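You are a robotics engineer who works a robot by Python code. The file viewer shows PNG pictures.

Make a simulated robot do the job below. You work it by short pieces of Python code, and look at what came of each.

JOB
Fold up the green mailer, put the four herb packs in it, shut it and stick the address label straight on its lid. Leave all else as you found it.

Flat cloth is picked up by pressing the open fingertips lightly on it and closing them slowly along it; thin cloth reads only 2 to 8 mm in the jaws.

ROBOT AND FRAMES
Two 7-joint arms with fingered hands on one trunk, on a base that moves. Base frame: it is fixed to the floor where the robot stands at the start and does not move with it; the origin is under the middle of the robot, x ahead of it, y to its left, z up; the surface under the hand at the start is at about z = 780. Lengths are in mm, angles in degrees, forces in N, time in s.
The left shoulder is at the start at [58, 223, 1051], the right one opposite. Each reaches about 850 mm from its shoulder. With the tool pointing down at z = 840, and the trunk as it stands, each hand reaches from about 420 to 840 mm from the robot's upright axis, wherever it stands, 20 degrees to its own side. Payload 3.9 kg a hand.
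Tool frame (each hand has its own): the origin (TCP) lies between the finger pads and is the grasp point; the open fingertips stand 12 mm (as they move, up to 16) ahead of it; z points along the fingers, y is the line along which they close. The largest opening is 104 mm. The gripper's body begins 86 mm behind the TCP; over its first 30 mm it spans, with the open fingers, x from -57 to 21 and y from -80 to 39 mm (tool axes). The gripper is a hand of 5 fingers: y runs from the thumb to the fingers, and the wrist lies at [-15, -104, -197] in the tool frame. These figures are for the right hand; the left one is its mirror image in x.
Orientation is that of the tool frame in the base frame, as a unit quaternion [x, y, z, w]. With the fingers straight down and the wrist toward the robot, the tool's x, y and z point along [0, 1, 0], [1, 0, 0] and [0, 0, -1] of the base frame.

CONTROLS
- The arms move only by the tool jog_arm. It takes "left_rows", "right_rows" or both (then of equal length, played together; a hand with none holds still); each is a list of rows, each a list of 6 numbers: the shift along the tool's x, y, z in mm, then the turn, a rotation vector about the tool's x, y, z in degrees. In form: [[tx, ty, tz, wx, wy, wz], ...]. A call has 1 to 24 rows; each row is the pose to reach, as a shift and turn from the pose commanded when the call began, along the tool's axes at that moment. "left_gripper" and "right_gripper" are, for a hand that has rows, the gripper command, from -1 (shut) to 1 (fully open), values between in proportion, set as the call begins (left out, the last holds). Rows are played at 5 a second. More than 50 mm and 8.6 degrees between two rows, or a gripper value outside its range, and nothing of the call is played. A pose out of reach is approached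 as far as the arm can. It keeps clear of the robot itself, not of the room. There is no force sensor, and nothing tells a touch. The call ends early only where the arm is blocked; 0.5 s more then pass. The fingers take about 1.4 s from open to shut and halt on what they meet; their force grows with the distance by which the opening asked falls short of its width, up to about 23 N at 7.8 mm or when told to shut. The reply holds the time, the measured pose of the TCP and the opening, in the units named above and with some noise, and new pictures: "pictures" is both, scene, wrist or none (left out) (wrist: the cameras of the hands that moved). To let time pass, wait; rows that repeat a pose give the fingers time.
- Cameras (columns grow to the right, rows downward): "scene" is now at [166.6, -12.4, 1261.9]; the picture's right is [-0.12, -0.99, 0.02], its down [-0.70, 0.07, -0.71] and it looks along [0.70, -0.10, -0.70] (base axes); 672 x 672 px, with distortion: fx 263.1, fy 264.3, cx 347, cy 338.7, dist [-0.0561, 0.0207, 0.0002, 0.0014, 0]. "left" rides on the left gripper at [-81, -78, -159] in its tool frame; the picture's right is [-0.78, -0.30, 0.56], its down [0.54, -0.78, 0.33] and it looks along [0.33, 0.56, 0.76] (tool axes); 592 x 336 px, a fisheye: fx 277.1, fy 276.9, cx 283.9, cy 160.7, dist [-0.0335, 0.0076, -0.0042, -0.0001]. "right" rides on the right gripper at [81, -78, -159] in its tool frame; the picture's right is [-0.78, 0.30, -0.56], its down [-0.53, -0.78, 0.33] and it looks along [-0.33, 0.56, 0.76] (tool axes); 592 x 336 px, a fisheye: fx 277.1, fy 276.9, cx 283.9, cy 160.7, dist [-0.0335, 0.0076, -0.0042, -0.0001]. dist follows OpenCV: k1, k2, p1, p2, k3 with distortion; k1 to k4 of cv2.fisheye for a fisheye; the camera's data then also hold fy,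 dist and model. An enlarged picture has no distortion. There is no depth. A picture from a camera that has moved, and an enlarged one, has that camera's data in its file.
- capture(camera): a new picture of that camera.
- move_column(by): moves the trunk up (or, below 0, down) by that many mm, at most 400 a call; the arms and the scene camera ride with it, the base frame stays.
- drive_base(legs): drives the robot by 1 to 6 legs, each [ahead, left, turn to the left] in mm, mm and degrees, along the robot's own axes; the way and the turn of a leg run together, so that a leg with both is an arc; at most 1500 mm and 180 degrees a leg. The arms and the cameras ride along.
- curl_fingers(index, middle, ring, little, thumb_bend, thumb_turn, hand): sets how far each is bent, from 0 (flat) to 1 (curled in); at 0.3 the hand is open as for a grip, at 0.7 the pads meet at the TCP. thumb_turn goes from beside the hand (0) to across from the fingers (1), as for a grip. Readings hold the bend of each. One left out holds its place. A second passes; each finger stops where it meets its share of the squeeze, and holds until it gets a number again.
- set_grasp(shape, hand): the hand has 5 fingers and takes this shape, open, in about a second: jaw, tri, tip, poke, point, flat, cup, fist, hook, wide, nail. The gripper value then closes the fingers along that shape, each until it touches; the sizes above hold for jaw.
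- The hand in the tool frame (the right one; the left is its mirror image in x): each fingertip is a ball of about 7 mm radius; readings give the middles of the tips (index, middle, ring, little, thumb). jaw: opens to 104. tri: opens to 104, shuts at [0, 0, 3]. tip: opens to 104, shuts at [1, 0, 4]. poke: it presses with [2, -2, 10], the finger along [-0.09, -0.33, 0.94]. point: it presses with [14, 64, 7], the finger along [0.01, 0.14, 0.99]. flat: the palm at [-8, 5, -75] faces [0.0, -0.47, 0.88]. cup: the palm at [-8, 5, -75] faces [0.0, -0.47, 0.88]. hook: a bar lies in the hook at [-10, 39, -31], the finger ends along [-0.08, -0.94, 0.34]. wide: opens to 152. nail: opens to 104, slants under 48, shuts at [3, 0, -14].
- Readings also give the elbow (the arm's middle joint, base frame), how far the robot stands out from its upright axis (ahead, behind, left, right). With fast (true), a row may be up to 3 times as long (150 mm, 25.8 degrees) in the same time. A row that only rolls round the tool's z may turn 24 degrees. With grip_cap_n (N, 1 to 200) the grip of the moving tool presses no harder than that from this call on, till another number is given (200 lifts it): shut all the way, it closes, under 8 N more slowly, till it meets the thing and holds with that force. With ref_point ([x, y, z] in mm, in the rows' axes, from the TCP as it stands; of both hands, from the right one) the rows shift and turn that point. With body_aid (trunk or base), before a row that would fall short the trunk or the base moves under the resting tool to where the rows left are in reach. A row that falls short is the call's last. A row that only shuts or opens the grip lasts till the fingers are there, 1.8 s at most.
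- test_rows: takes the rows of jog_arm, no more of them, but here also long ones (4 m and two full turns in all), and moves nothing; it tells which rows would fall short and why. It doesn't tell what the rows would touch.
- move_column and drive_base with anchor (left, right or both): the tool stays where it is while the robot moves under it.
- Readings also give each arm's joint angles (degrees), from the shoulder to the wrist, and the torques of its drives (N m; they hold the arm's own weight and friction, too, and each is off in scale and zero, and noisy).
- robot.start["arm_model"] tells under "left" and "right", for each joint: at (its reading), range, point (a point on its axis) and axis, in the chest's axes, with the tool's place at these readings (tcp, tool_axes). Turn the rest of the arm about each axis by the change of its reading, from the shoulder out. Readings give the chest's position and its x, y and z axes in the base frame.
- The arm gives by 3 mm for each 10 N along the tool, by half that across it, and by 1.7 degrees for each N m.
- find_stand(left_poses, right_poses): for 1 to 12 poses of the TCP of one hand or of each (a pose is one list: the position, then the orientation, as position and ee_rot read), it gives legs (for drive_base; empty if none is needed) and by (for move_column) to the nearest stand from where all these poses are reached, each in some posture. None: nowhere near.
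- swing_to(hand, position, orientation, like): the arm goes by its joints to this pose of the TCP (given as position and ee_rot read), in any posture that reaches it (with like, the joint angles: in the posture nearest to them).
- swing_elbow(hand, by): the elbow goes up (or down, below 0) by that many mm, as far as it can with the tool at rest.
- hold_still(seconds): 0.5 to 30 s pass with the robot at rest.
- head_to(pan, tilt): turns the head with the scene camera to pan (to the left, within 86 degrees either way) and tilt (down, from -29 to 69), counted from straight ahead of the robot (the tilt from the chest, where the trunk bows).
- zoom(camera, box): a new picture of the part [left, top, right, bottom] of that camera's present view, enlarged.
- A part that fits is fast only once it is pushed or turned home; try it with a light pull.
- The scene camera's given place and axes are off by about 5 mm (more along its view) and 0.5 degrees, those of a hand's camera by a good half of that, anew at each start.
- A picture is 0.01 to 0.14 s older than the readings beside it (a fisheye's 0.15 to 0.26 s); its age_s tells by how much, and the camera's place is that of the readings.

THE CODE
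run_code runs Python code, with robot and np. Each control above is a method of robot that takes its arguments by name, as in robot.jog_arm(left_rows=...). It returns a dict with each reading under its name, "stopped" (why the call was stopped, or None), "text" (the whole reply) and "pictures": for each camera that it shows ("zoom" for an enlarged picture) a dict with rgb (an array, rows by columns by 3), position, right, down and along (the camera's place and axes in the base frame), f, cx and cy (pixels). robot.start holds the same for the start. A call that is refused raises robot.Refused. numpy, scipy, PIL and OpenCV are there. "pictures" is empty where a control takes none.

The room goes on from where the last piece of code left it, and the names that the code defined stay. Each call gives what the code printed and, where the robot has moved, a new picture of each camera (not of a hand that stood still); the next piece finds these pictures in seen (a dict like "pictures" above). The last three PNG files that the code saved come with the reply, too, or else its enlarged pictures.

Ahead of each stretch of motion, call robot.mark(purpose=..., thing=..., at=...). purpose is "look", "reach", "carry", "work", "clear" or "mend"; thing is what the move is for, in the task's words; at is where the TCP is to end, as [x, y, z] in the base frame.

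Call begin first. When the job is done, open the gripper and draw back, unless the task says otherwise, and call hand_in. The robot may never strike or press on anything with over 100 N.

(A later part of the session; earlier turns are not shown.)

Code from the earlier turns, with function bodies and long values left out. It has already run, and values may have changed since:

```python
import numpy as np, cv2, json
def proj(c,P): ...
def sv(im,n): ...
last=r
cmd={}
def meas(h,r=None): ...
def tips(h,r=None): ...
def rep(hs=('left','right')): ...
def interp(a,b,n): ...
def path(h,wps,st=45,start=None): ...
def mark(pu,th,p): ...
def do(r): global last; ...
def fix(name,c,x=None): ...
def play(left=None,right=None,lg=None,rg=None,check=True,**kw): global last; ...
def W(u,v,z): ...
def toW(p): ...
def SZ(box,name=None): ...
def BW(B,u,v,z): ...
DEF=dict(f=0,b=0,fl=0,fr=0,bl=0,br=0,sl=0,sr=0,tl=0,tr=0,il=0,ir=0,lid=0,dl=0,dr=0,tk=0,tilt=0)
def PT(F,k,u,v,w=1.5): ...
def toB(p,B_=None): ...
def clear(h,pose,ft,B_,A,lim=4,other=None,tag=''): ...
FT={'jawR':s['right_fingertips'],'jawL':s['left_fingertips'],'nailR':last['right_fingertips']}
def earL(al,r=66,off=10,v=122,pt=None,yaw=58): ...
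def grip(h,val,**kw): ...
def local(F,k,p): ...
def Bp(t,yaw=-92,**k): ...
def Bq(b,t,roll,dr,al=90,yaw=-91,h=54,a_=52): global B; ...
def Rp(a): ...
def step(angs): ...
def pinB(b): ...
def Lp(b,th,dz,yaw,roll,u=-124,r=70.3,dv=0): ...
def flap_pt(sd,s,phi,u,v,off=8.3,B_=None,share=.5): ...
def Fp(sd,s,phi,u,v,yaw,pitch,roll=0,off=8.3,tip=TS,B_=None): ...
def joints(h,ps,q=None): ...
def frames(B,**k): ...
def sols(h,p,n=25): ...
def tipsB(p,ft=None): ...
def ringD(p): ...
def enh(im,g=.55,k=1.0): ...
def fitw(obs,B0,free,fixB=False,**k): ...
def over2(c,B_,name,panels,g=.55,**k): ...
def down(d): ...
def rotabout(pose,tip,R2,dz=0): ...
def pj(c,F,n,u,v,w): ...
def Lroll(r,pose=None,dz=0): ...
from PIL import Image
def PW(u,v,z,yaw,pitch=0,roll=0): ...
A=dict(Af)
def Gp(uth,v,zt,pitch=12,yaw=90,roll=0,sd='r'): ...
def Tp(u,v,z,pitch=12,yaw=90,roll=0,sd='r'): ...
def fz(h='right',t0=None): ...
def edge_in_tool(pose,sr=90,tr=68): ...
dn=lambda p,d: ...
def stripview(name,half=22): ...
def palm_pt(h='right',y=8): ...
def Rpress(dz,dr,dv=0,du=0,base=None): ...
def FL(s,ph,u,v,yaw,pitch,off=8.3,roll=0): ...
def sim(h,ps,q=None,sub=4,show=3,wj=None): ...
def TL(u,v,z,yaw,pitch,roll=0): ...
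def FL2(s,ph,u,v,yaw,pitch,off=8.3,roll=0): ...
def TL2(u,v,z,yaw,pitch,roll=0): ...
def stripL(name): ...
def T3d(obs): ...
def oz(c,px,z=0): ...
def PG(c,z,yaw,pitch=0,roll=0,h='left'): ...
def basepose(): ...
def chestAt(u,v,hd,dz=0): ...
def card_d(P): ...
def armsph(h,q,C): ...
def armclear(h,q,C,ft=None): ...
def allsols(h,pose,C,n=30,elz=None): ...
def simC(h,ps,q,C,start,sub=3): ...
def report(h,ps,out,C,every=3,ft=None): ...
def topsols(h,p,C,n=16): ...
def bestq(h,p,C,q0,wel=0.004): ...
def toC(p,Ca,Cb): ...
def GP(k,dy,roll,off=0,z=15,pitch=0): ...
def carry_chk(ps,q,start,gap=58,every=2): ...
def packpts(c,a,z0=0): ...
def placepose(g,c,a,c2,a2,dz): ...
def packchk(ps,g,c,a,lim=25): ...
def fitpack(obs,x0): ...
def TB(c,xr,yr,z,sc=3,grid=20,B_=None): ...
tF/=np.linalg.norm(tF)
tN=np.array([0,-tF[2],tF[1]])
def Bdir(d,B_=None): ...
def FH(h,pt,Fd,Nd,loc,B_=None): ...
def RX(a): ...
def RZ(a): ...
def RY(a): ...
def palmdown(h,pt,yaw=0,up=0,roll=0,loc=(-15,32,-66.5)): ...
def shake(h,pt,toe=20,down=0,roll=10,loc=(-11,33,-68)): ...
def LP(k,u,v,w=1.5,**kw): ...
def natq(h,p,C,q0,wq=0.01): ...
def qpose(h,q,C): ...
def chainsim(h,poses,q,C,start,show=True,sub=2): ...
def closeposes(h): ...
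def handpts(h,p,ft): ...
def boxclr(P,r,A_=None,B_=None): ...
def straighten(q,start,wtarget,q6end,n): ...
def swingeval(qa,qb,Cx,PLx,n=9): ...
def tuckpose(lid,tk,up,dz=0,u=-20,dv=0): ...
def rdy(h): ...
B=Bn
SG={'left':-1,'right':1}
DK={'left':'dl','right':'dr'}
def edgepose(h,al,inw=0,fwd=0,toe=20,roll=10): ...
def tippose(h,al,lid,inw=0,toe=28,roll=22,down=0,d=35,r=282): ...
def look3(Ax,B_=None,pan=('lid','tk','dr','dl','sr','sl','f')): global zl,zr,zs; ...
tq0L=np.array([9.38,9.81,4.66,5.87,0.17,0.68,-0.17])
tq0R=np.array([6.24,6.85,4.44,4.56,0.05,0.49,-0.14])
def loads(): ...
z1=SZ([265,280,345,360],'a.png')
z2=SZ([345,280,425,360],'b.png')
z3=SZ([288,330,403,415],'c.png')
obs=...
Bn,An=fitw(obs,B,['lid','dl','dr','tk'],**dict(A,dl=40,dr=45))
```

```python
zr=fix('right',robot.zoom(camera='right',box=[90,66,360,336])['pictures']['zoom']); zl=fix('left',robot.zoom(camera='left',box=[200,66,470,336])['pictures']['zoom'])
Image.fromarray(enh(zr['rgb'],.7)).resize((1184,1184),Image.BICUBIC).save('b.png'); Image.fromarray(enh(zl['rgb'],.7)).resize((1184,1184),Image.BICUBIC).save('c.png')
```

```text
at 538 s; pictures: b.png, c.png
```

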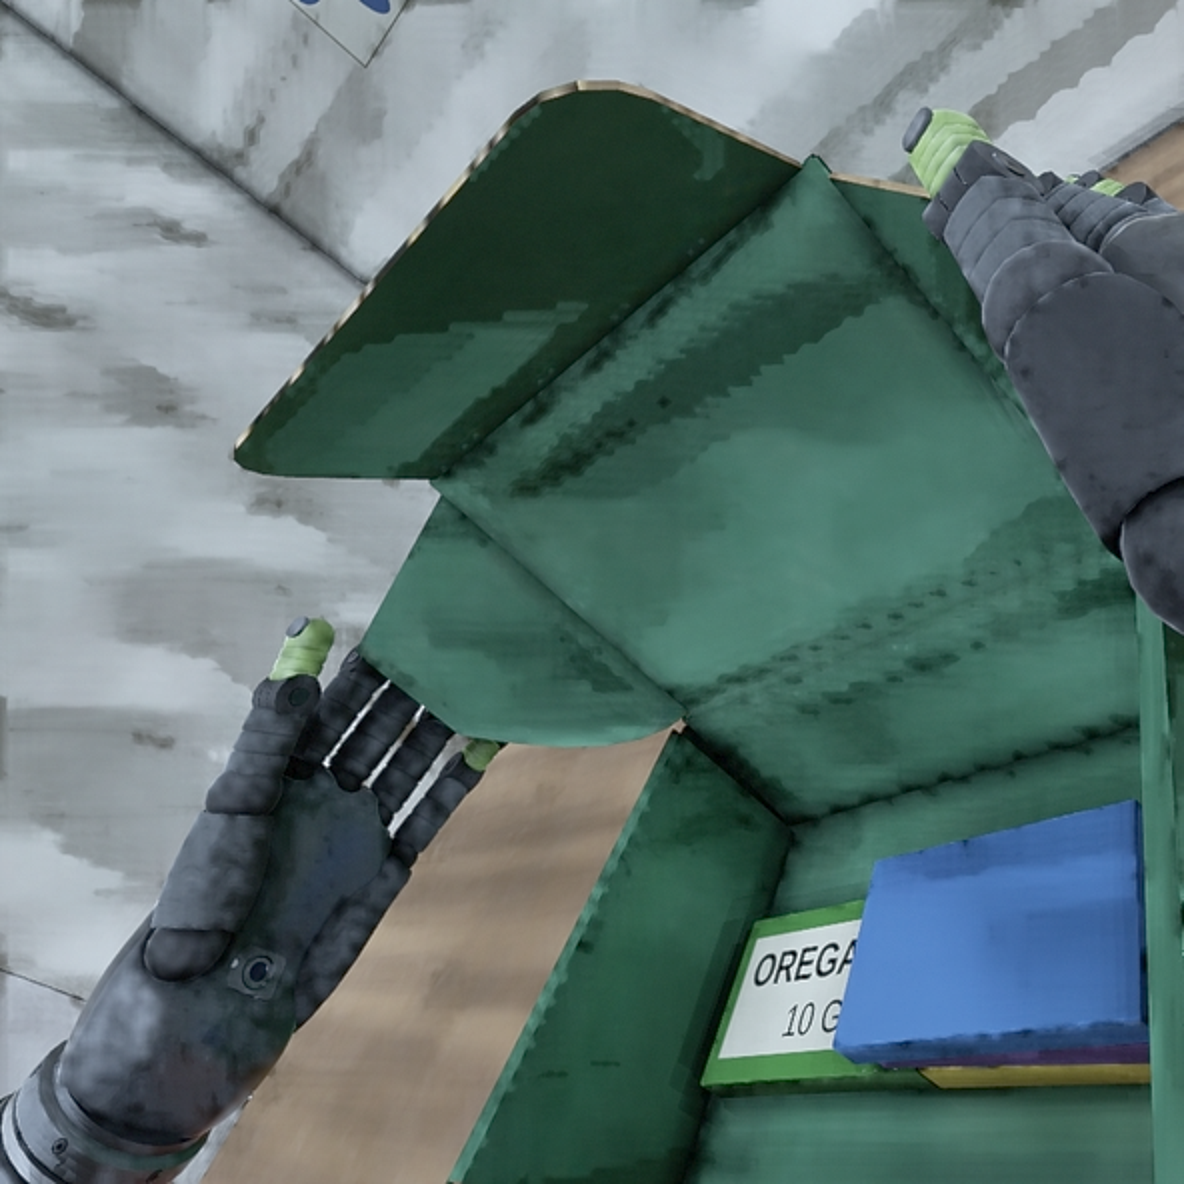

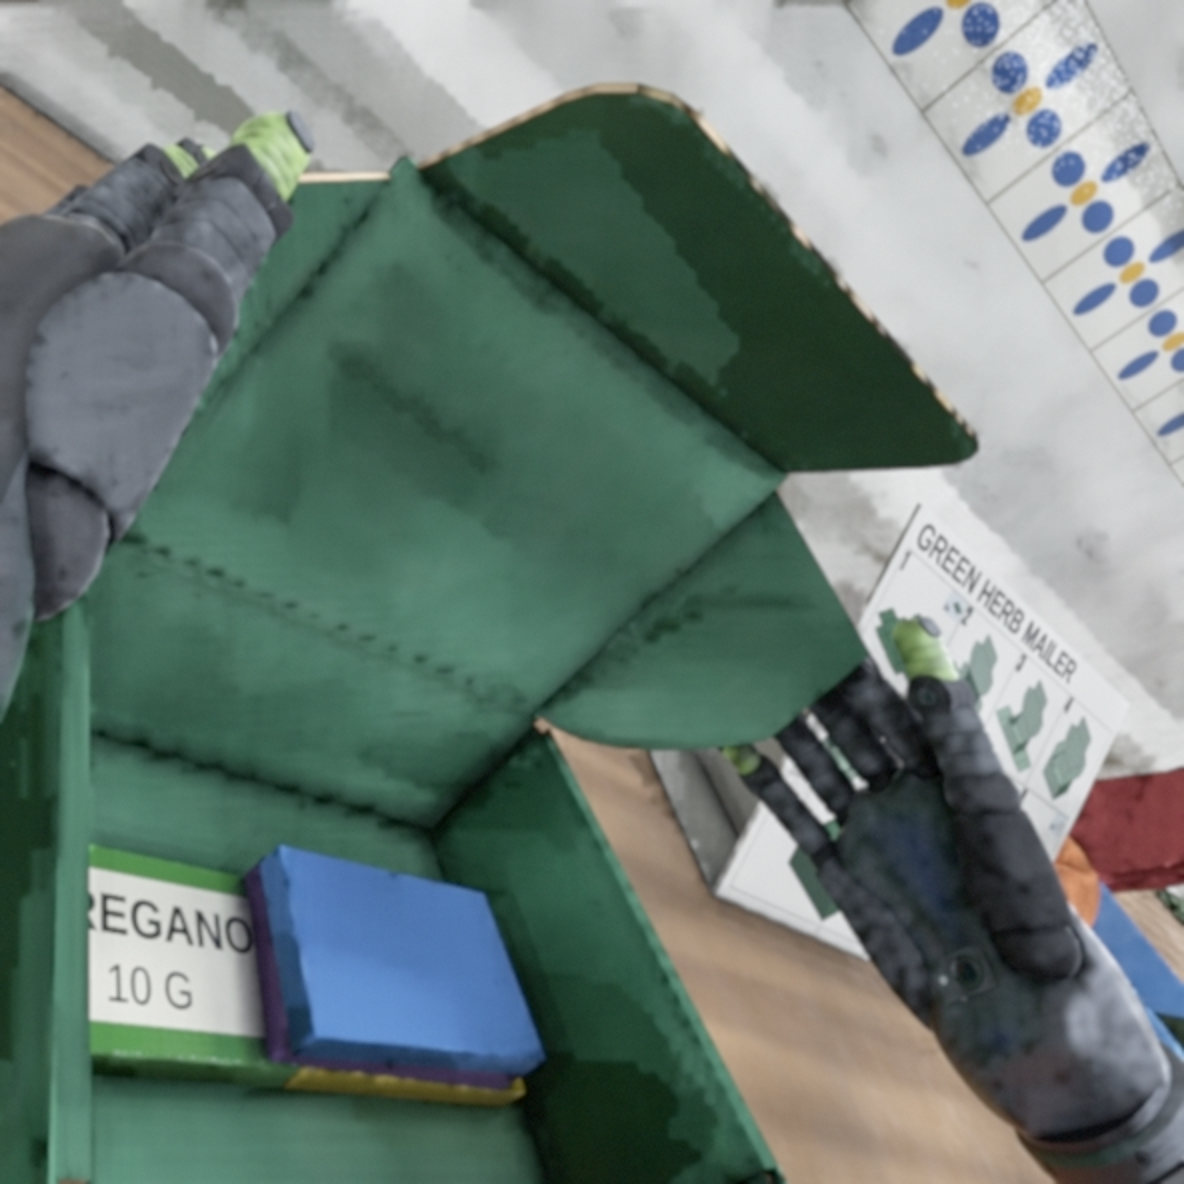

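```python
hh=lambda x,y:(x/2,y/2)
obs2=obs+[(zr,'lid',-116,316,3,hh(441,495)),(zr,'lid',116,316,3,hh(831,178)),(zr,'dl',-188,289,3,hh(360,650)),(zr,'base',-120.5,80,3,hh(790,828)),(zr,'sl',-210,83,0,hh(672,730)),(zr,'tk',-104,394,3,hh(235,458)),
(zl,'lid',116,316,3,hh(777,490)),(zl,'lid',-116,316,3,hh(388,181)),(zl,'dr',188,289,3,hh(868,655)),(zl,'base',120.5,80,3,hh(434,830)),(zl,'sr',210,83,0,hh(551,730)),(zl,'tk',104,394,3,hh(976,446))]
print(DEF)
Bn,An=fitw(obs2,B,['lid','dl','dr','tk','tilt','dz'],**dict(A,dl=40,dr=45,tilt=-1,dz=1))
for h in SG:
    clear(h,meas(h),np.array(last[h+'_fingertips']),Bn,An,lim=6,tag=h)
    e_=PT(frames(Bn,**An),DK[h],SG[h]*188,282,1); p,R=meas(h); l=R.T@(W(*e_)-p); print('  edge in hand',l[0].round(1),(l@tF).round(1),(l@tN).round(1))
F=frames(Bn,**An); print([PT(F,'base',a,b,0).round(1) for a in (-129,129) for b in (-81,81)])
look3(An,Bn)
```

```text
{'f': 0, 'b': 0, 'fl': 0, 'fr': 0, 'bl': 0, 'br': 0, 'sl': 0, 'sr': 0, 'tl': 0, 'tr': 0, 'il': 0, 'ir': 0, 'lid': 0, 'dl': 0, 'dr': 0, 'tk': 0, 'tilt': 0, 'tv': 0, 'dz': 0}
B [73.2 60.7  2.7] {'lid': 2.5, 'dl': 36.9, 'dr': 35.6, 'tk': 46.6, 'tilt': -4.5, 'dz': 14.2} res mm [ 0.3 19.6  0.8  8.2  8.   3.8  6.7 13.6 16.4 22.2  8.   3.9  2.6  0.6  0.2  5.3  1.1  0.9  3.9  3.8  1.6  4.8  5.2 10.3]
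left indexP-dl:2 indexM-dl:2 middleP-dl:3 middleM-dl:3 ringP-dl:4 ringM-dl:4
  edge in hand -15.0 17.5 -71.8
right indexP-dr:-5 indexM-dr:-5 middleP-dr:-2 middleM-dr:-2 ringP-dr:-1 ringM-dr:-1 indexD-dr:6
  edge in hand 11.3 17.1 -77.1
[array([-51.9, -25.3,  13.4]), array([-59.4, 136.1,   0.7]), array([205.8, -13.3,  12.5]), array([198.3, 148. ,  -0.2])]
at 538 s; pictures: a.png, b.png, c.png
```

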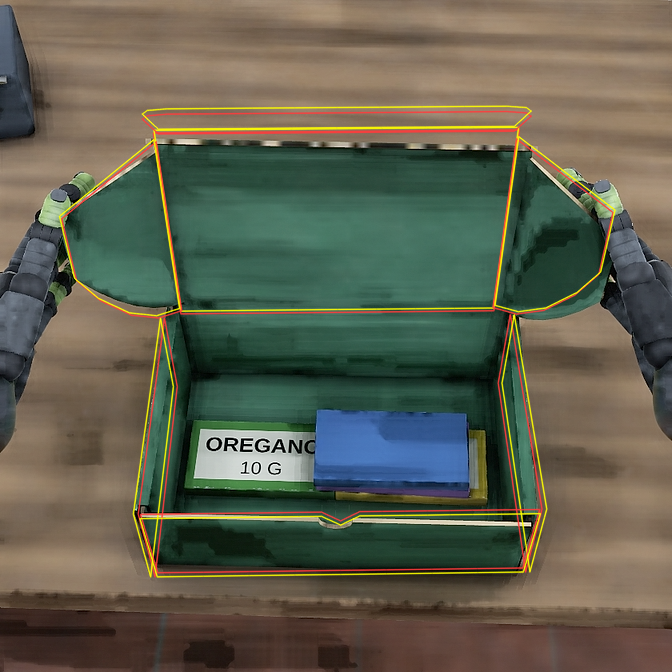

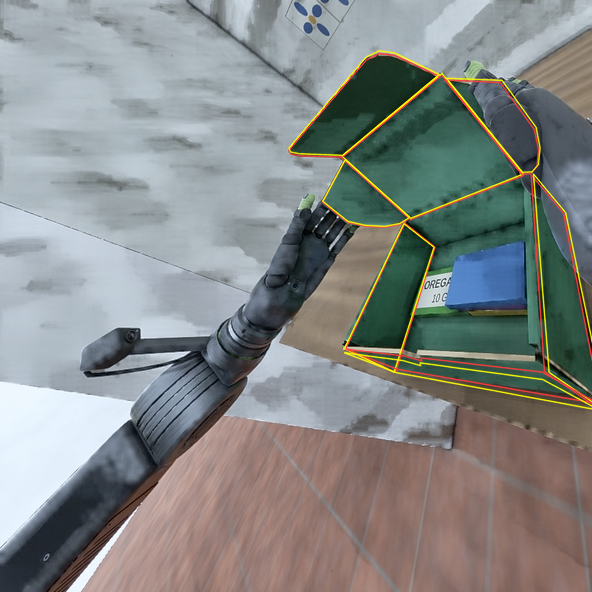

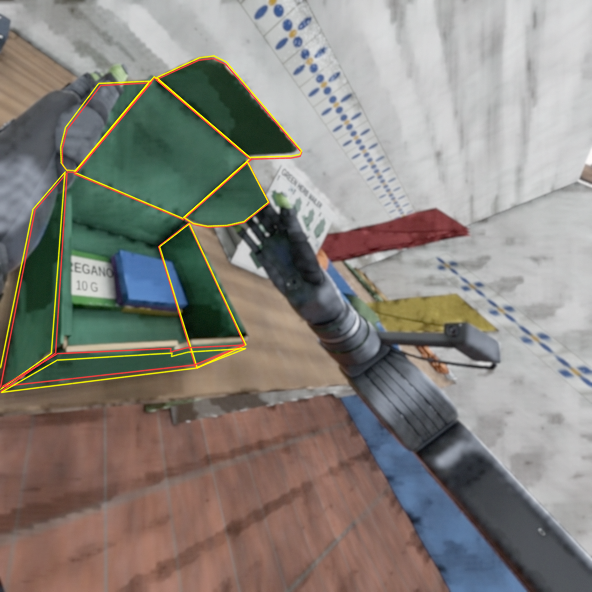

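```python
for cam in ('scene','left','right'):
    c=robot.capture(camera=cam)['pictures'][cam]; print(cam,c.get('age_s'),[k for k in c if k!='rgb'])
do(robot.hold_still(seconds=0.5)); rep()
An0=dict(A,lid=5.5,dl=32.2,dr=41.6,tk=46); look3(An0,np.array([73.8,70.8,0.3]))
```

```text
scene 0.101 ['position', 'right', 'down', 'along', 'f', 'cx', 'cy', 'fy', 'dist', 'model', 'age_s']
left 0.22 ['position', 'right', 'down', 'along', 'f', 'cx', 'cy', 'fy', 'dist', 'model', 'age_s']
right 0.174 ['position', 'right', 'down', 'along', 'f', 'cx', 'cy', 'fy', 'dist', 'model', 'age_s']
t 538.7 stopped None
left tcp [-42.1  85.9 178.4] ypr [-16.1  37.2 -80. ] err [0.9 1.8 0.6] gap 95.9 bend [0.04, 0.0, 0.01, 0.0, 0.32, 0.0]
   tips [[-92.7, 164.3, 201.5], [-100.1, 177.8, 181.3], [-103.9, 169.3, 160.5], [-110.7, 145.9, 137.2], [-98.3, 120.2, 231.3]]
   q [5.3, 36.6, -30.3, 98.3, -18.9, 5.3, 133.2] elb [-317.6 -354.3  228.5] tq [12.05, 6.68, 4.12, 6.31, -0.01, 1.25, -0.22]
right tcp [181.7  97.1 178.3] ypr [23.7 38.7 79.9] err [-1.6  0.3  0.5] gap 0.0 bend [0.0, 0.0, 0.0, 0.01, 0.32, 0.0]
   tips [[225.5, 181.1, 203.7], [227.9, 195.2, 182.4], [233.9, 188.0, 159.6], [241.2, 163.9, 136.2], [233.5, 136.3, 231.8]]
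   q [7.2, 34.6, -31.1, 96.8, -34.7, 6.8, 147.9] elb [ 496.3 -316.7  222.9] tq [8.26, 4.53, 3.56, 5.24, -0.11, 0.84, -0.14]
at 539 s; pictures: scene, right, left, a.png, b.png, c.png
```

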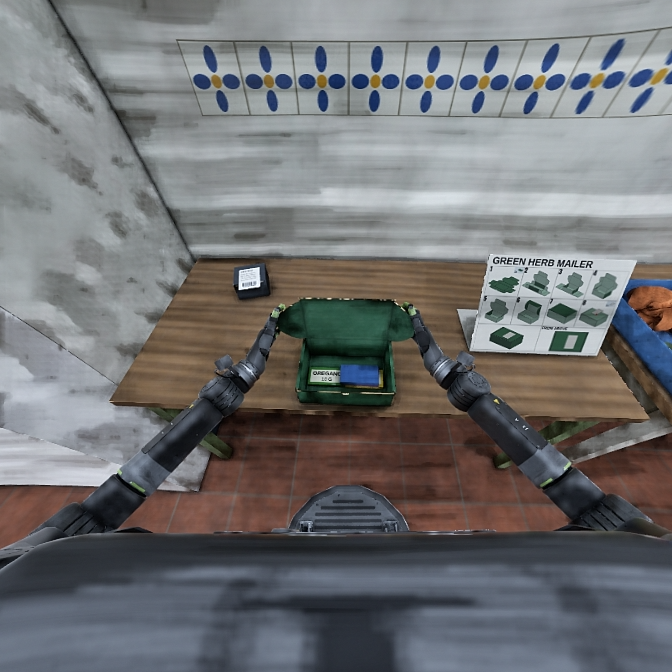

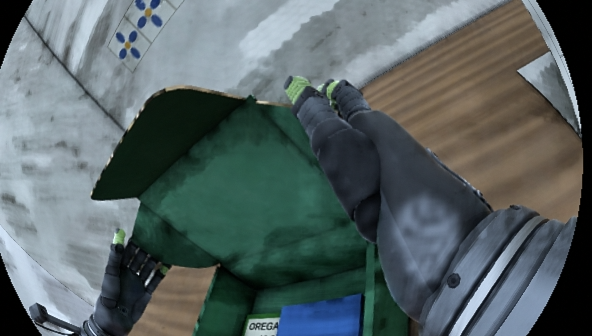

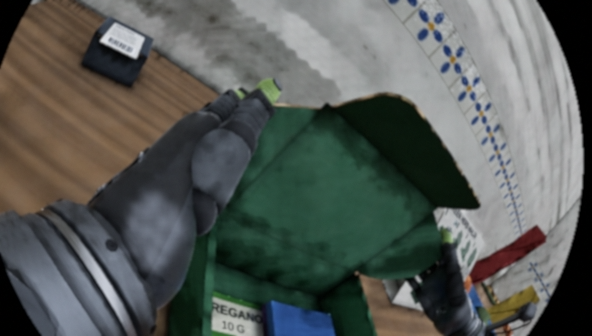

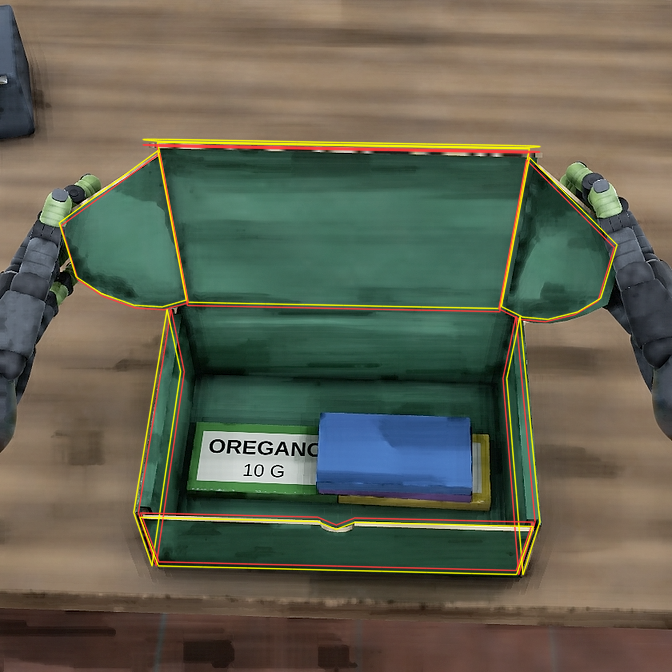

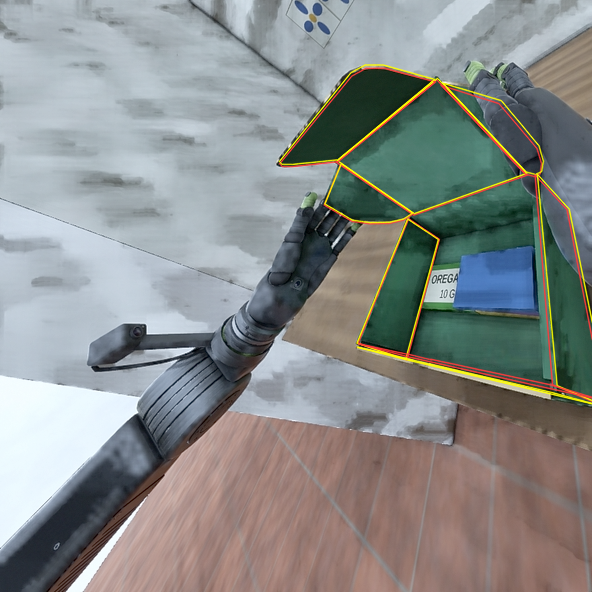

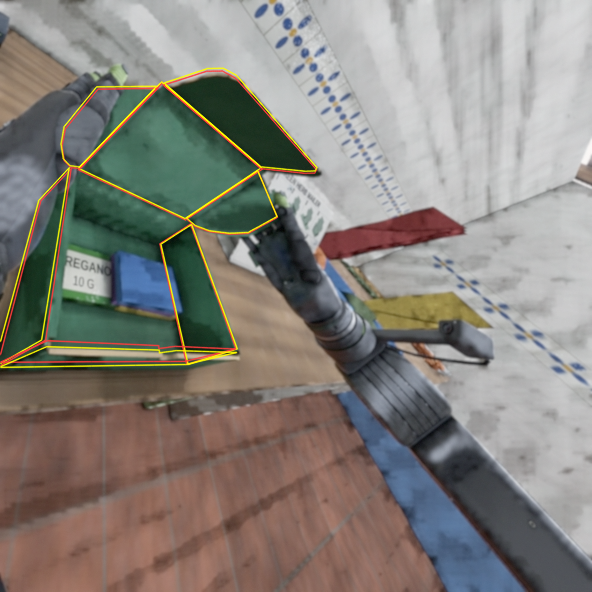

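```python
B=np.array([75.,68.5,0.3]); A.update(lid=6,tk=46)
def edgepose(h,al,inw=0,fwd=0,toe=18,roll=8,Fc=32):
    sg=SG[h]; return shake(h,LP(DK[h],sg*188,284,1.0,**{DK[h]:al})+[-sg*inw,-fwd,0],toe,0,roll,loc=(12,Fc,-69))
P_={}
for h in SG:
    c=cmd[h]; sg=SG[h]
    P_[h]=path(h,[(c[0]+Bdir((sg*8,4,0)),c[1],5),(c[0]+Bdir((sg*20,5,0)),c[1],8),(*edgepose(h,17,-6,0),15)]); print(h,len(P_[h]),[toB(toW(p[0]))[0].round().tolist() for p in P_[h]])
n=max(len(p) for p in P_.values()); P_={h:p+[p[-1]]*(n-len(p)) for h,p in P_.items()}
mark('mend','green mailer (dust flaps)',P_['right'][-1][0]); play(left=P_['left'],right=P_['right'],check=False); rep()
z1=SZ([265,280,345,360],'a.png'); z2=SZ([345,280,425,360],'b.png'); z3=SZ([288,330,403,415],'c.png')
```

```text
left 5 [[-122.0, 18.0, 178.0], [-126.0, 20.0, 178.0], [-132.0, 21.0, 178.0], [-138.0, 21.0, 178.0], [-137.0, 17.0, 182.0]]
right 6 [[112.0, 30.0, 178.0], [116.0, 32.0, 178.0], [122.0, 32.0, 178.0], [128.0, 33.0, 178.0], [133.0, 25.0, 180.0], [137.0, 17.0, 182.0]]
t 541.6 stopped None
left tcp [-60.6  87.6 181.9] ypr [-19.   39.  -81.9] err [ 2.   2.9 -0.1] gap 0.3 bend [0.01, 0.0, 0.01, 0.0, 0.32, 0.0]
   tips [[-110.3, 168.0, 203.8], [-116.8, 180.7, 182.4], [-120.0, 172.1, 161.5], [-126.6, 148.7, 138.1], [-117.9, 123.3, 232.7]]
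   q [5.1, 38.4, -28.6, 96.7, -22.1, 9.7, 139.8] elb [-324.9 -354.5  234.9] tq [11.16, 7.13, 4.9, 5.65, 0.1, 0.71, -0.19]
right tcp [212.4  85.9 182.1] ypr [19.7 39.3 81.7] err [-0.  -0.3  0.1] gap 96.1 bend [0.0, 0.0, 0.0, 0.01, 0.32, 0.0]
   tips [[265.3, 167.0, 205.3], [266.3, 180.0, 183.7], [271.0, 172.2, 160.8], [275.3, 146.6, 139.1], [268.6, 121.3, 232.3]]
   q [0.6, 34.8, -24.7, 100.6, -33.1, 5.6, 146.4] elb [ 496.8 -346.3  219.1] tq [6.47, 4.55, 4.35, 4.7, -0.11, 0.67, -0.14]
at 542 s; pictures: scene, right, left, a.png, b.png, c.png
```

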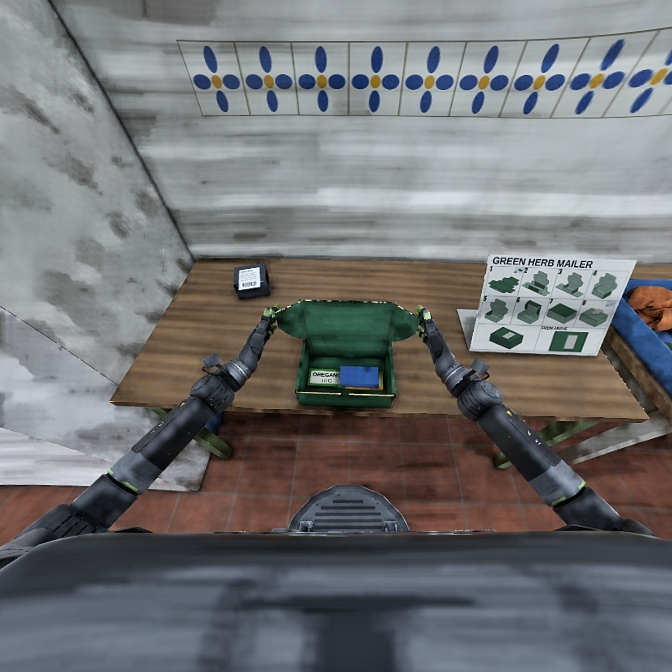

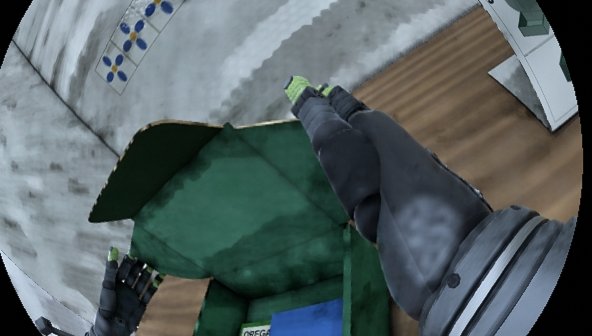

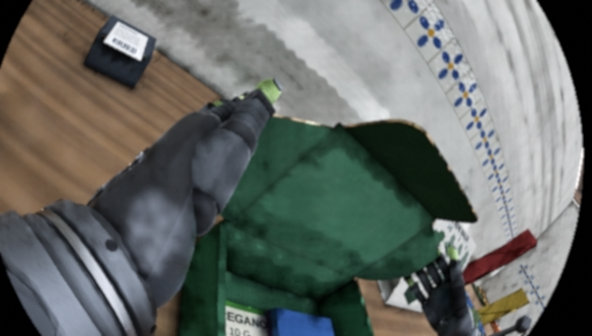

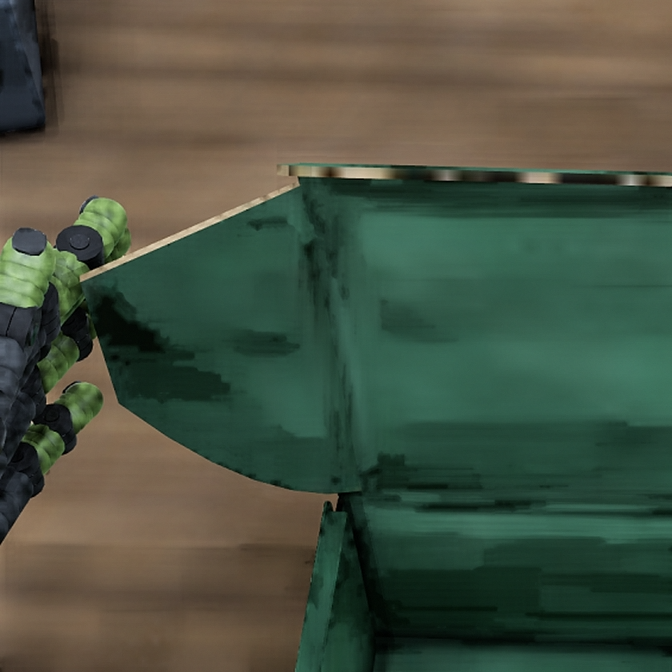

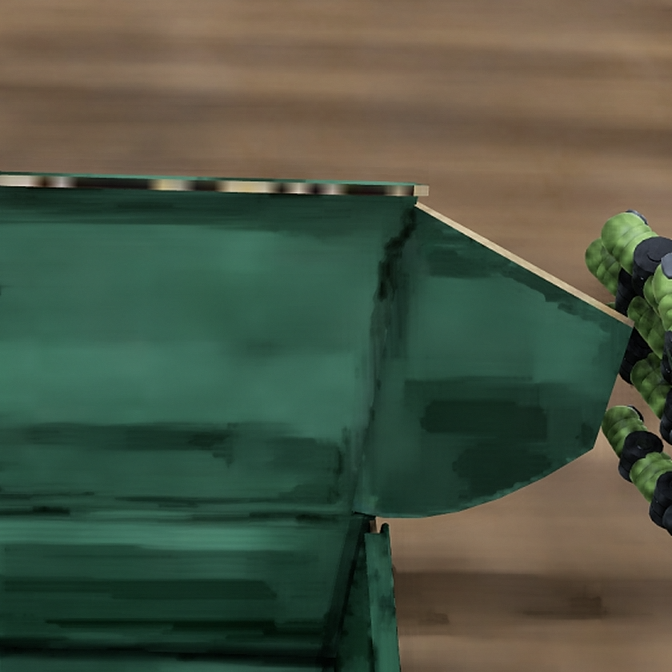

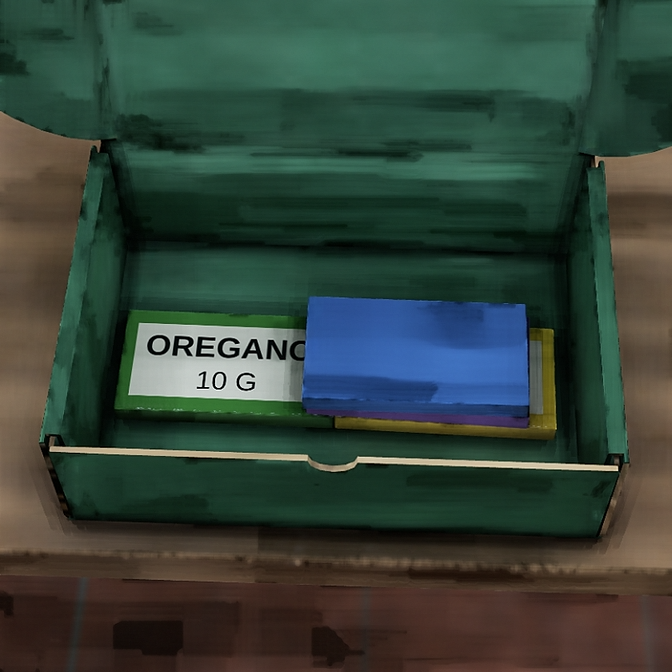

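```python
obs=[(z1,'dl',-188,289,3,(81,282)),(z1,'dl',-188,236,3,(119,404)),(z2,'dr',188,289,3,(633,329)),(z2,'dr',188,236,3,(594,449)),(z3,'f',-126,-162.5,0,(50,453)),(z3,'f',126,-162.5,0,(618,471)),(z3,'f',-126,-81.5,0,(74,521)),(z3,'f',126,-81.5,0,(598,538)),(z1,'lid',-116,316,3,(299,186)),(z2,'lid',116,316,3,(415,207)),(z1,'tk',-110,388,1.5,(281,170)),(z2,'tk',110,388,1.5,(425,190)),(z3,'sl',-210,83,0,(92,149)),(z3,'sr',210,83,0,(604,164))]
Bn,An=fitw(obs,B,['lid','dl','dr','tk'],**dict(A,dl=15,dr=20))
for h in SG:
    clear(h,meas(h),np.array(last[h+'_fingertips']),Bn,An,lim=9,tag=h)
    e_=PT(frames(Bn,**An),DK[h],SG[h]*188,284,1); p,R=meas(h); l=R.T@(W(*e_)-p); print('  edge in hand',l[0].round(1),(l@tF).round(1),(l@tN).round(1))
look3(An,Bn)
```

```text
B [75.7 62.4 -0.3] {'lid': 6.1, 'dl': 14.4, 'dr': 18.9, 'tk': 46.5} res mm [1.4 2.2 1.3 2.4 1.  1.5 0.6 1.  2.3 1.5 0.9 0.6 0.6 0.7]
left indexM-dl:5 middleM-dl:9
  edge in hand -12.7 29.4 -63.5
right 
  edge in hand 12.6 24.0 -60.8
at 542 s; pictures: a.png, b.png, c.png
```

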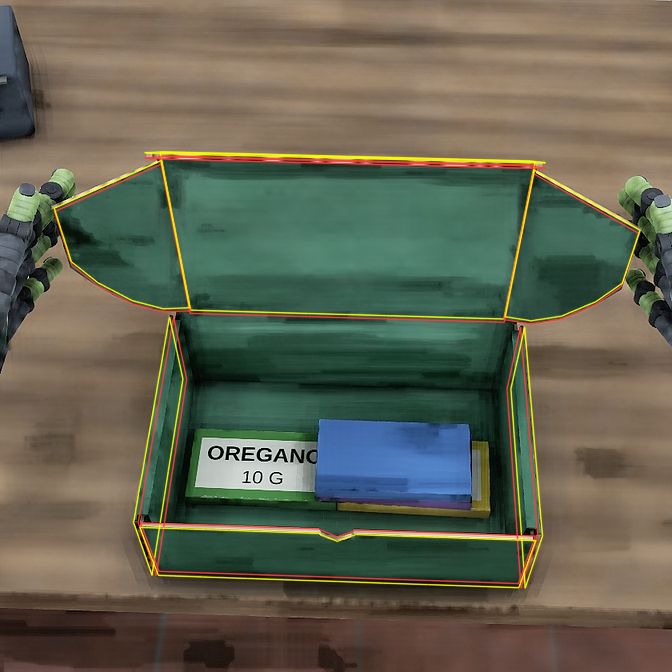

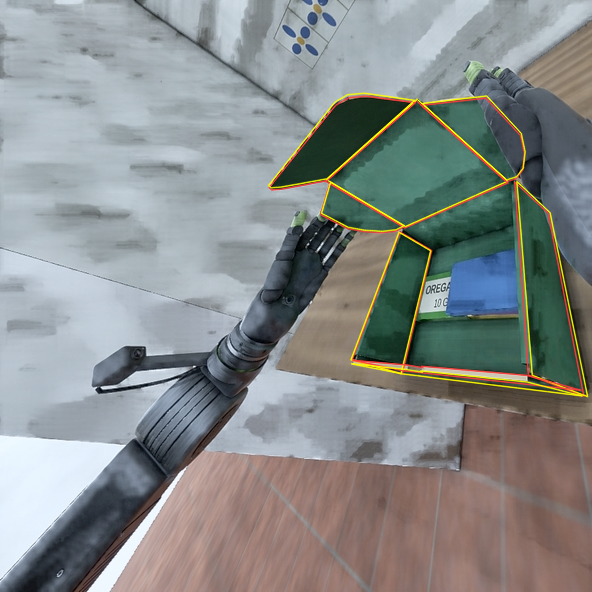

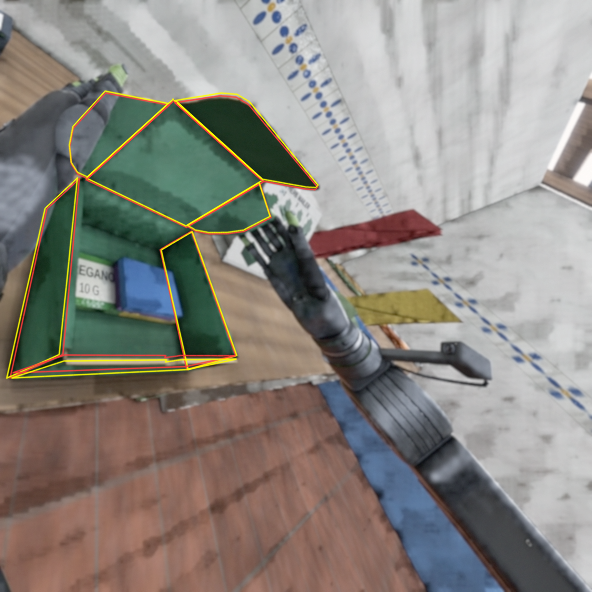

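```python
B=Bn; A.update(An)
P_={h:path(h,[(*edgepose(h,A[DK[h]],-0.5,0),5),(*edgepose(h,26,2,0),8),(*edgepose(h,36,2.5,0),14),(*edgepose(h,46,2.5,0),14),(*edgepose(h,56,2,0),14),(*edgepose(h,65,2,0),14)]) for h in SG}
print({h:len(p) for h,p in P_.items()})
def seg2(wl,wr,n): return (wl,wr,n)
def both(keys):
    """keys: list of (left pose, right pose, rows)"""
    out={'left':[],'right':[]}; prev={h:cmd[h] for h in SG}
    for l,r_,n in keys:
        for h,p in (('left',l),('right',r_)): out[h]+=interp(prev[h],p,n); prev[h]=p
    return out
K=lambda f,n:(f('left'),f('right'),n)
P_=both([K(lambda h:edgepose(h,A[DK[h]],-0.5),3),K(lambda h:edgepose(h,26,2),2),K(lambda h:edgepose(h,36,2.5),2),K(lambda h:edgepose(h,46,2.5),1),K(lambda h:edgepose(h,56,2),1),K(lambda h:edgepose(h,65,2),2)])
mark('work','green mailer (dust flaps)',P_['right'][-1][0]); play(left=P_['left'],right=P_['right'],check=False); rep()
look3(dict(A,dl=65,dr=65))
```

```text
{'left': 8, 'right': 9}
t 544.3 stopped None
left tcp [-15.6  36.2 181.6] ypr [-19.8  39.5 -81.9] err [0.2 1.1 0. ] gap 0.3 bend [0.0, 0.0, 0.01, 0.0, 0.32, 0.0]
   tips [[-72.8, 118.0, 205.1], [-71.9, 130.2, 182.0], [-74.6, 121.0, 161.3], [-81.2, 97.7, 137.8], [-72.7, 72.1, 232.4]]
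   q [-3.0, 35.1, -28.0, 106.2, -23.6, 3.9, 134.6] elb [-308.8 -389.5  218.2] tq [9.38, 5.85, 3.08, 6.82, -0.03, 1.14, -0.24]
right tcp [167.   34.5 180.9] ypr [19.5 40.  81.8] err [ 0.1  0.4 -0.7] gap 0.0 bend [0.0, 0.0, 0.0, 0.01, 0.32, 0.0]
   tips [[221.6, 114.5, 203.0], [222.5, 127.7, 182.5], [227.0, 119.8, 159.6], [230.8, 94.2, 137.8], [225.2, 68.7, 231.3]]
   q [-7.7, 29.7, -25.3, 109.5, -35.6, -0.7, 140.4] elb [ 473.2 -390.9  203.9] tq [4.1, 3.02, 2.07, 5.37, -0.2, 1.02, -0.16]
at 545 s; pictures: scene, right, left, a.png, b.png, c.png
```

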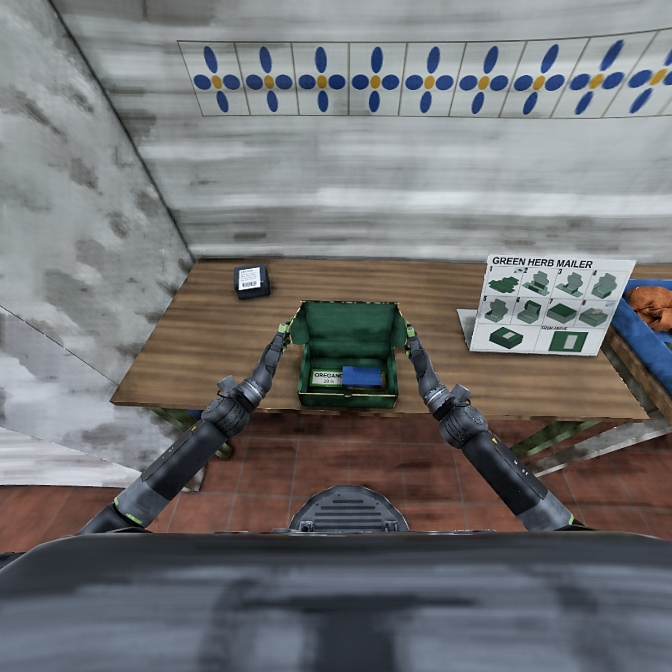

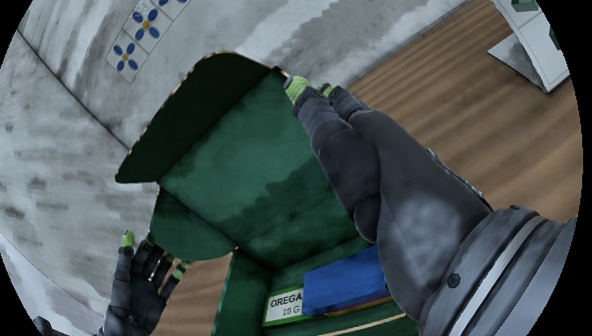

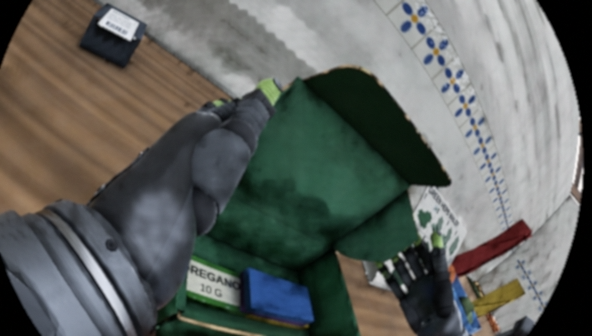

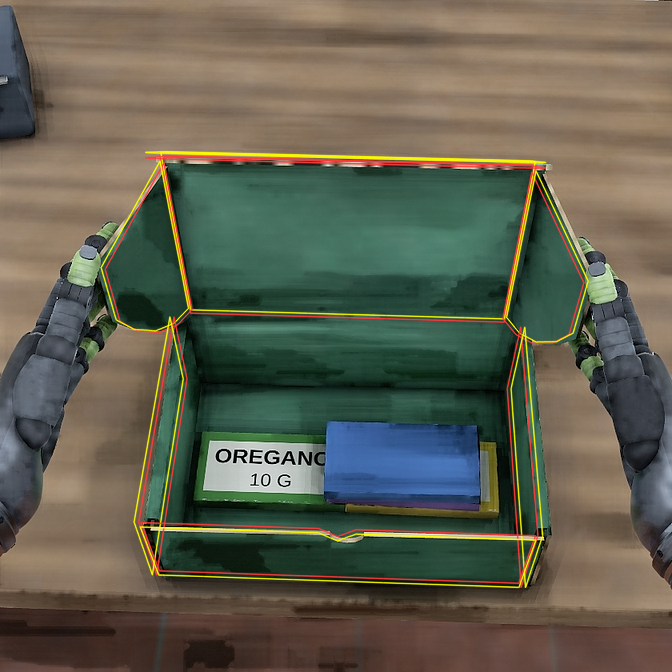

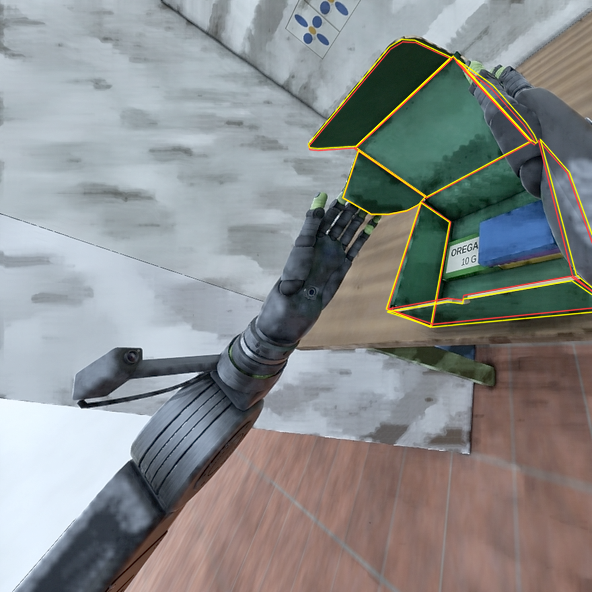

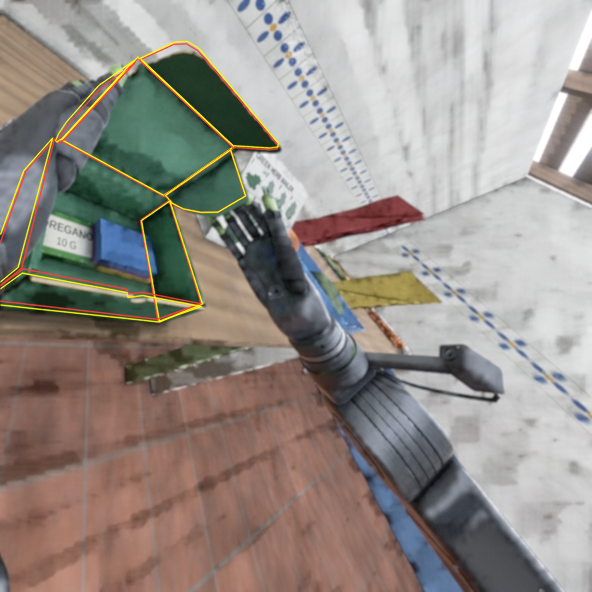

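```python
z1=SZ([275,290,345,360],'a.png'); z2=SZ([350,290,420,360],'b.png'); z3=SZ([288,330,403,415],'c.png')
```

```text
at 545 s; pictures: a.png, b.png, c.png
```

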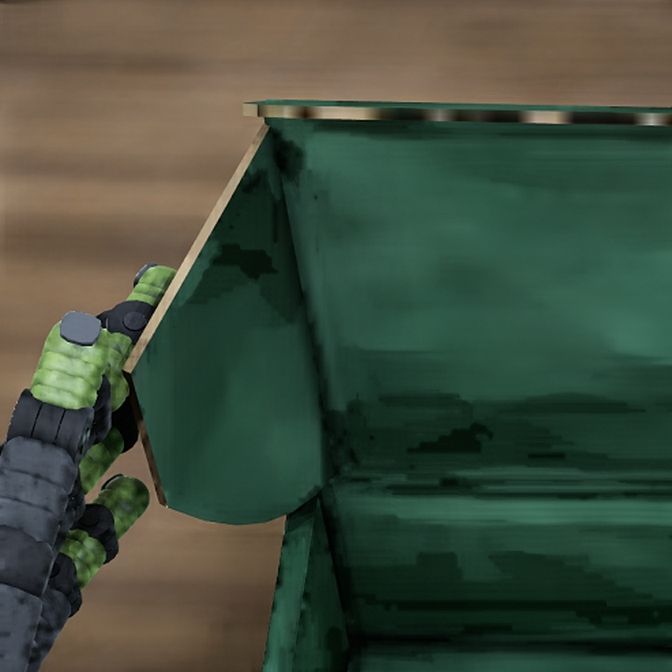

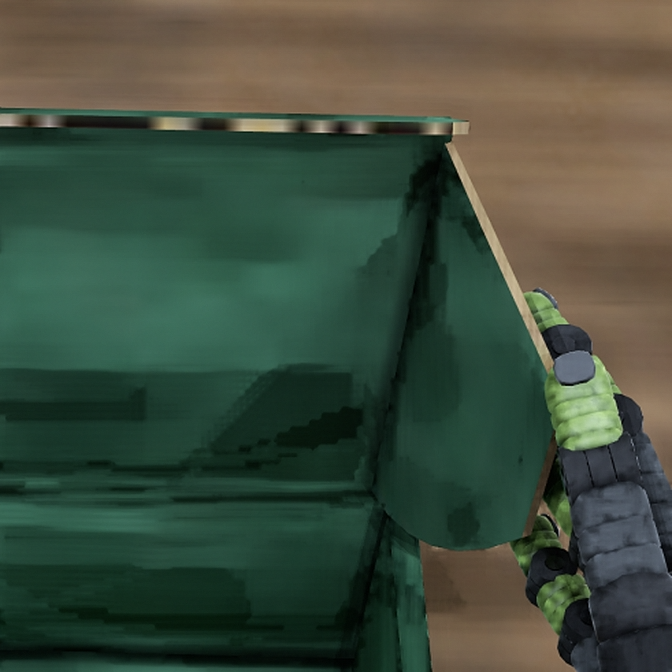

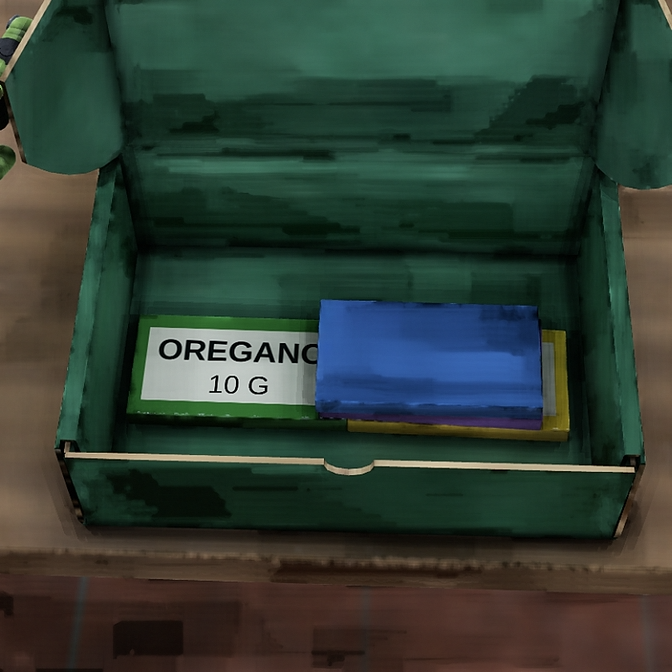

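```python
obs=[(z1,'dl',-188,289,3,(132,374)),(z1,'dl',-188,236,3,(167,505)),(z2,'dr',188,236,3,(523,536)),(z3,'f',-126,-162.5,0,(66,458)),(z3,'f',126,-162.5,0,(635,472)),(z3,'f',-126,-81.5,0,(87,526)),(z3,'f',126,-81.5,0,(613,540)),(z1,'lid',-116,316,3,(269,128)),(z2,'lid',116,316,3,(446,147)),(z1,'tk',-110,388,1.5,(249,109)),(z2,'tk',110,388,1.5,(464,128))]
B,An=fitw(obs,B,['lid','dl','dr','tk'],**dict(A,dl=62,dr=70)); A.update(An)
for h in SG:
    clear(h,meas(h),np.array(last[h+'_fingertips']),B,A,lim=6,tag=h)
    F=frames(B,**A)[DK[h]]; t=tips(h)[0]; print('  index tip on flap',((t-F[:3,3])@F[:3,:3]).round(1))
def tippose(h,al,lid,inw=0,toe=28,roll=24,down=0,d=42,r=284,dz=0):
    sg=SG[h]; return shake(h,LP(DK[h],sg*(116+d),r,-7,lid=lid,**{DK[h]:al})+[-sg*inw,0,dz],toe,down,roll,loc=(12,60.5,-78.5))
for h in SG:
    ft=FT['flat'+h[0].upper()]
    for al,toe,roll in ((76,20,11),(85,24,17),(93,28,24)): clear(h,tippose(h,al,A['lid'],0,toe,roll),ft,B,dict(A,**{DK[h]:al}),lim=5,tag=f'{h} t{al}')
    for lid in (45,55,60): clear(h,tippose(h,92,lid,toe=30,roll=30,down=8),ft,B,dict(A,lid=lid,**{DK[h]:92}),lim=8,tag=f'{h} lid{lid}')
```

```text
B [82.1 60.9  0.1] {'lid': 6.9, 'dl': 62.6, 'dr': 66.3, 'tk': 45.4} res mm [1.4 1.2 1.1 1.3 1.1 0.8 0.8 1.2 0.5 1.2 1. ]
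left middleM-dl:6
  index tip on flap [-159.8  286.2  -19.5]
right middleM-dr:-3 middleP-dr:-1 ringM-dr:-1 indexM-dr:-1 littleT-dr:-1 indexT-dr:-0 indexD-dr:-0 middleD-dr:1 littleD-dr:2
  index tip on flap [155.9 284.2  -6.8]
left t76 indexT-dl:0 indexD-dl:2 indexM-dl:4 middleM-dl:5 middleD-dl:5
left t85 indexT-dl:1 indexD-dl:4
left t93 indexT-dl:1 middleT-dl:5 indexD-dl:5
left lid45 indexT-dl:1 indexD-dl:5 middleT-dl:7
left lid55 indexT-dl:1 indexD-dl:5 ringT-sl:6 ringT-tl:7 middleT-dl:7
left lid60 indexT-dl:1 ringT-sl:4 indexD-dl:5 ringT-tl:6 middleT-tl:6 ringD-sl:6 middleT-dl:7 middleD-tl:7 ringT-fl:7
right t76 indexT-dr:-0 indexD-dr:1 indexM-dr:3 middleM-dr:4 middleD-dr:4 middleT-dr:4
right t85 indexT-dr:-0 indexD-dr:3 middleT-dr:4
right t93 indexT-dr:-0 middleT-dr:3 indexD-dr:4
right lid45 indexT-dr:-0 indexD-dr:4 middleT-dr:5 middleD-dr:8
right lid55 indexT-dr:-0 indexD-dr:4 middleT-dr:5 ringT-sr:5 ringT-tr:6
right lid60 indexT-dr:-0 indexD-dr:4 ringT-sr:4 middleT-dr:5 ringT-tr:6 ringD-sr:6 middleT-tr:7 middleD-tr:7 ringT-fr:7
at 545 s; pictures: none, as the robot has not moved
```

```python
def drawtips(c,name,hs=('left','right'),g=.8):
    im=enh(c['rgb'],g).copy()
    for h in hs:
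        p,R=meas(h)
        for i,t in enumerate(np.array(last[h+'_fingertips'])):
            P=p+R@t; uv=proj(c,P)[0]; rad=(8.3 if i==4 else 7)*c['f']/((P-c['position'])@c['along'])
            if np.abs(uv).max()<3000 and rad>0: cv2.circle(im,(int(uv[0]*8),int(uv[1]*8)),int(rad*8),(255,60,255),1,cv2.LINE_AA,3)
    sv(im,name)
drawtips(SZ([272,312,312,352]),'a.png'); drawtips(SZ([388,316,428,356]),'b.png')
```

```text
at 545 s; pictures: a.png, b.png
```

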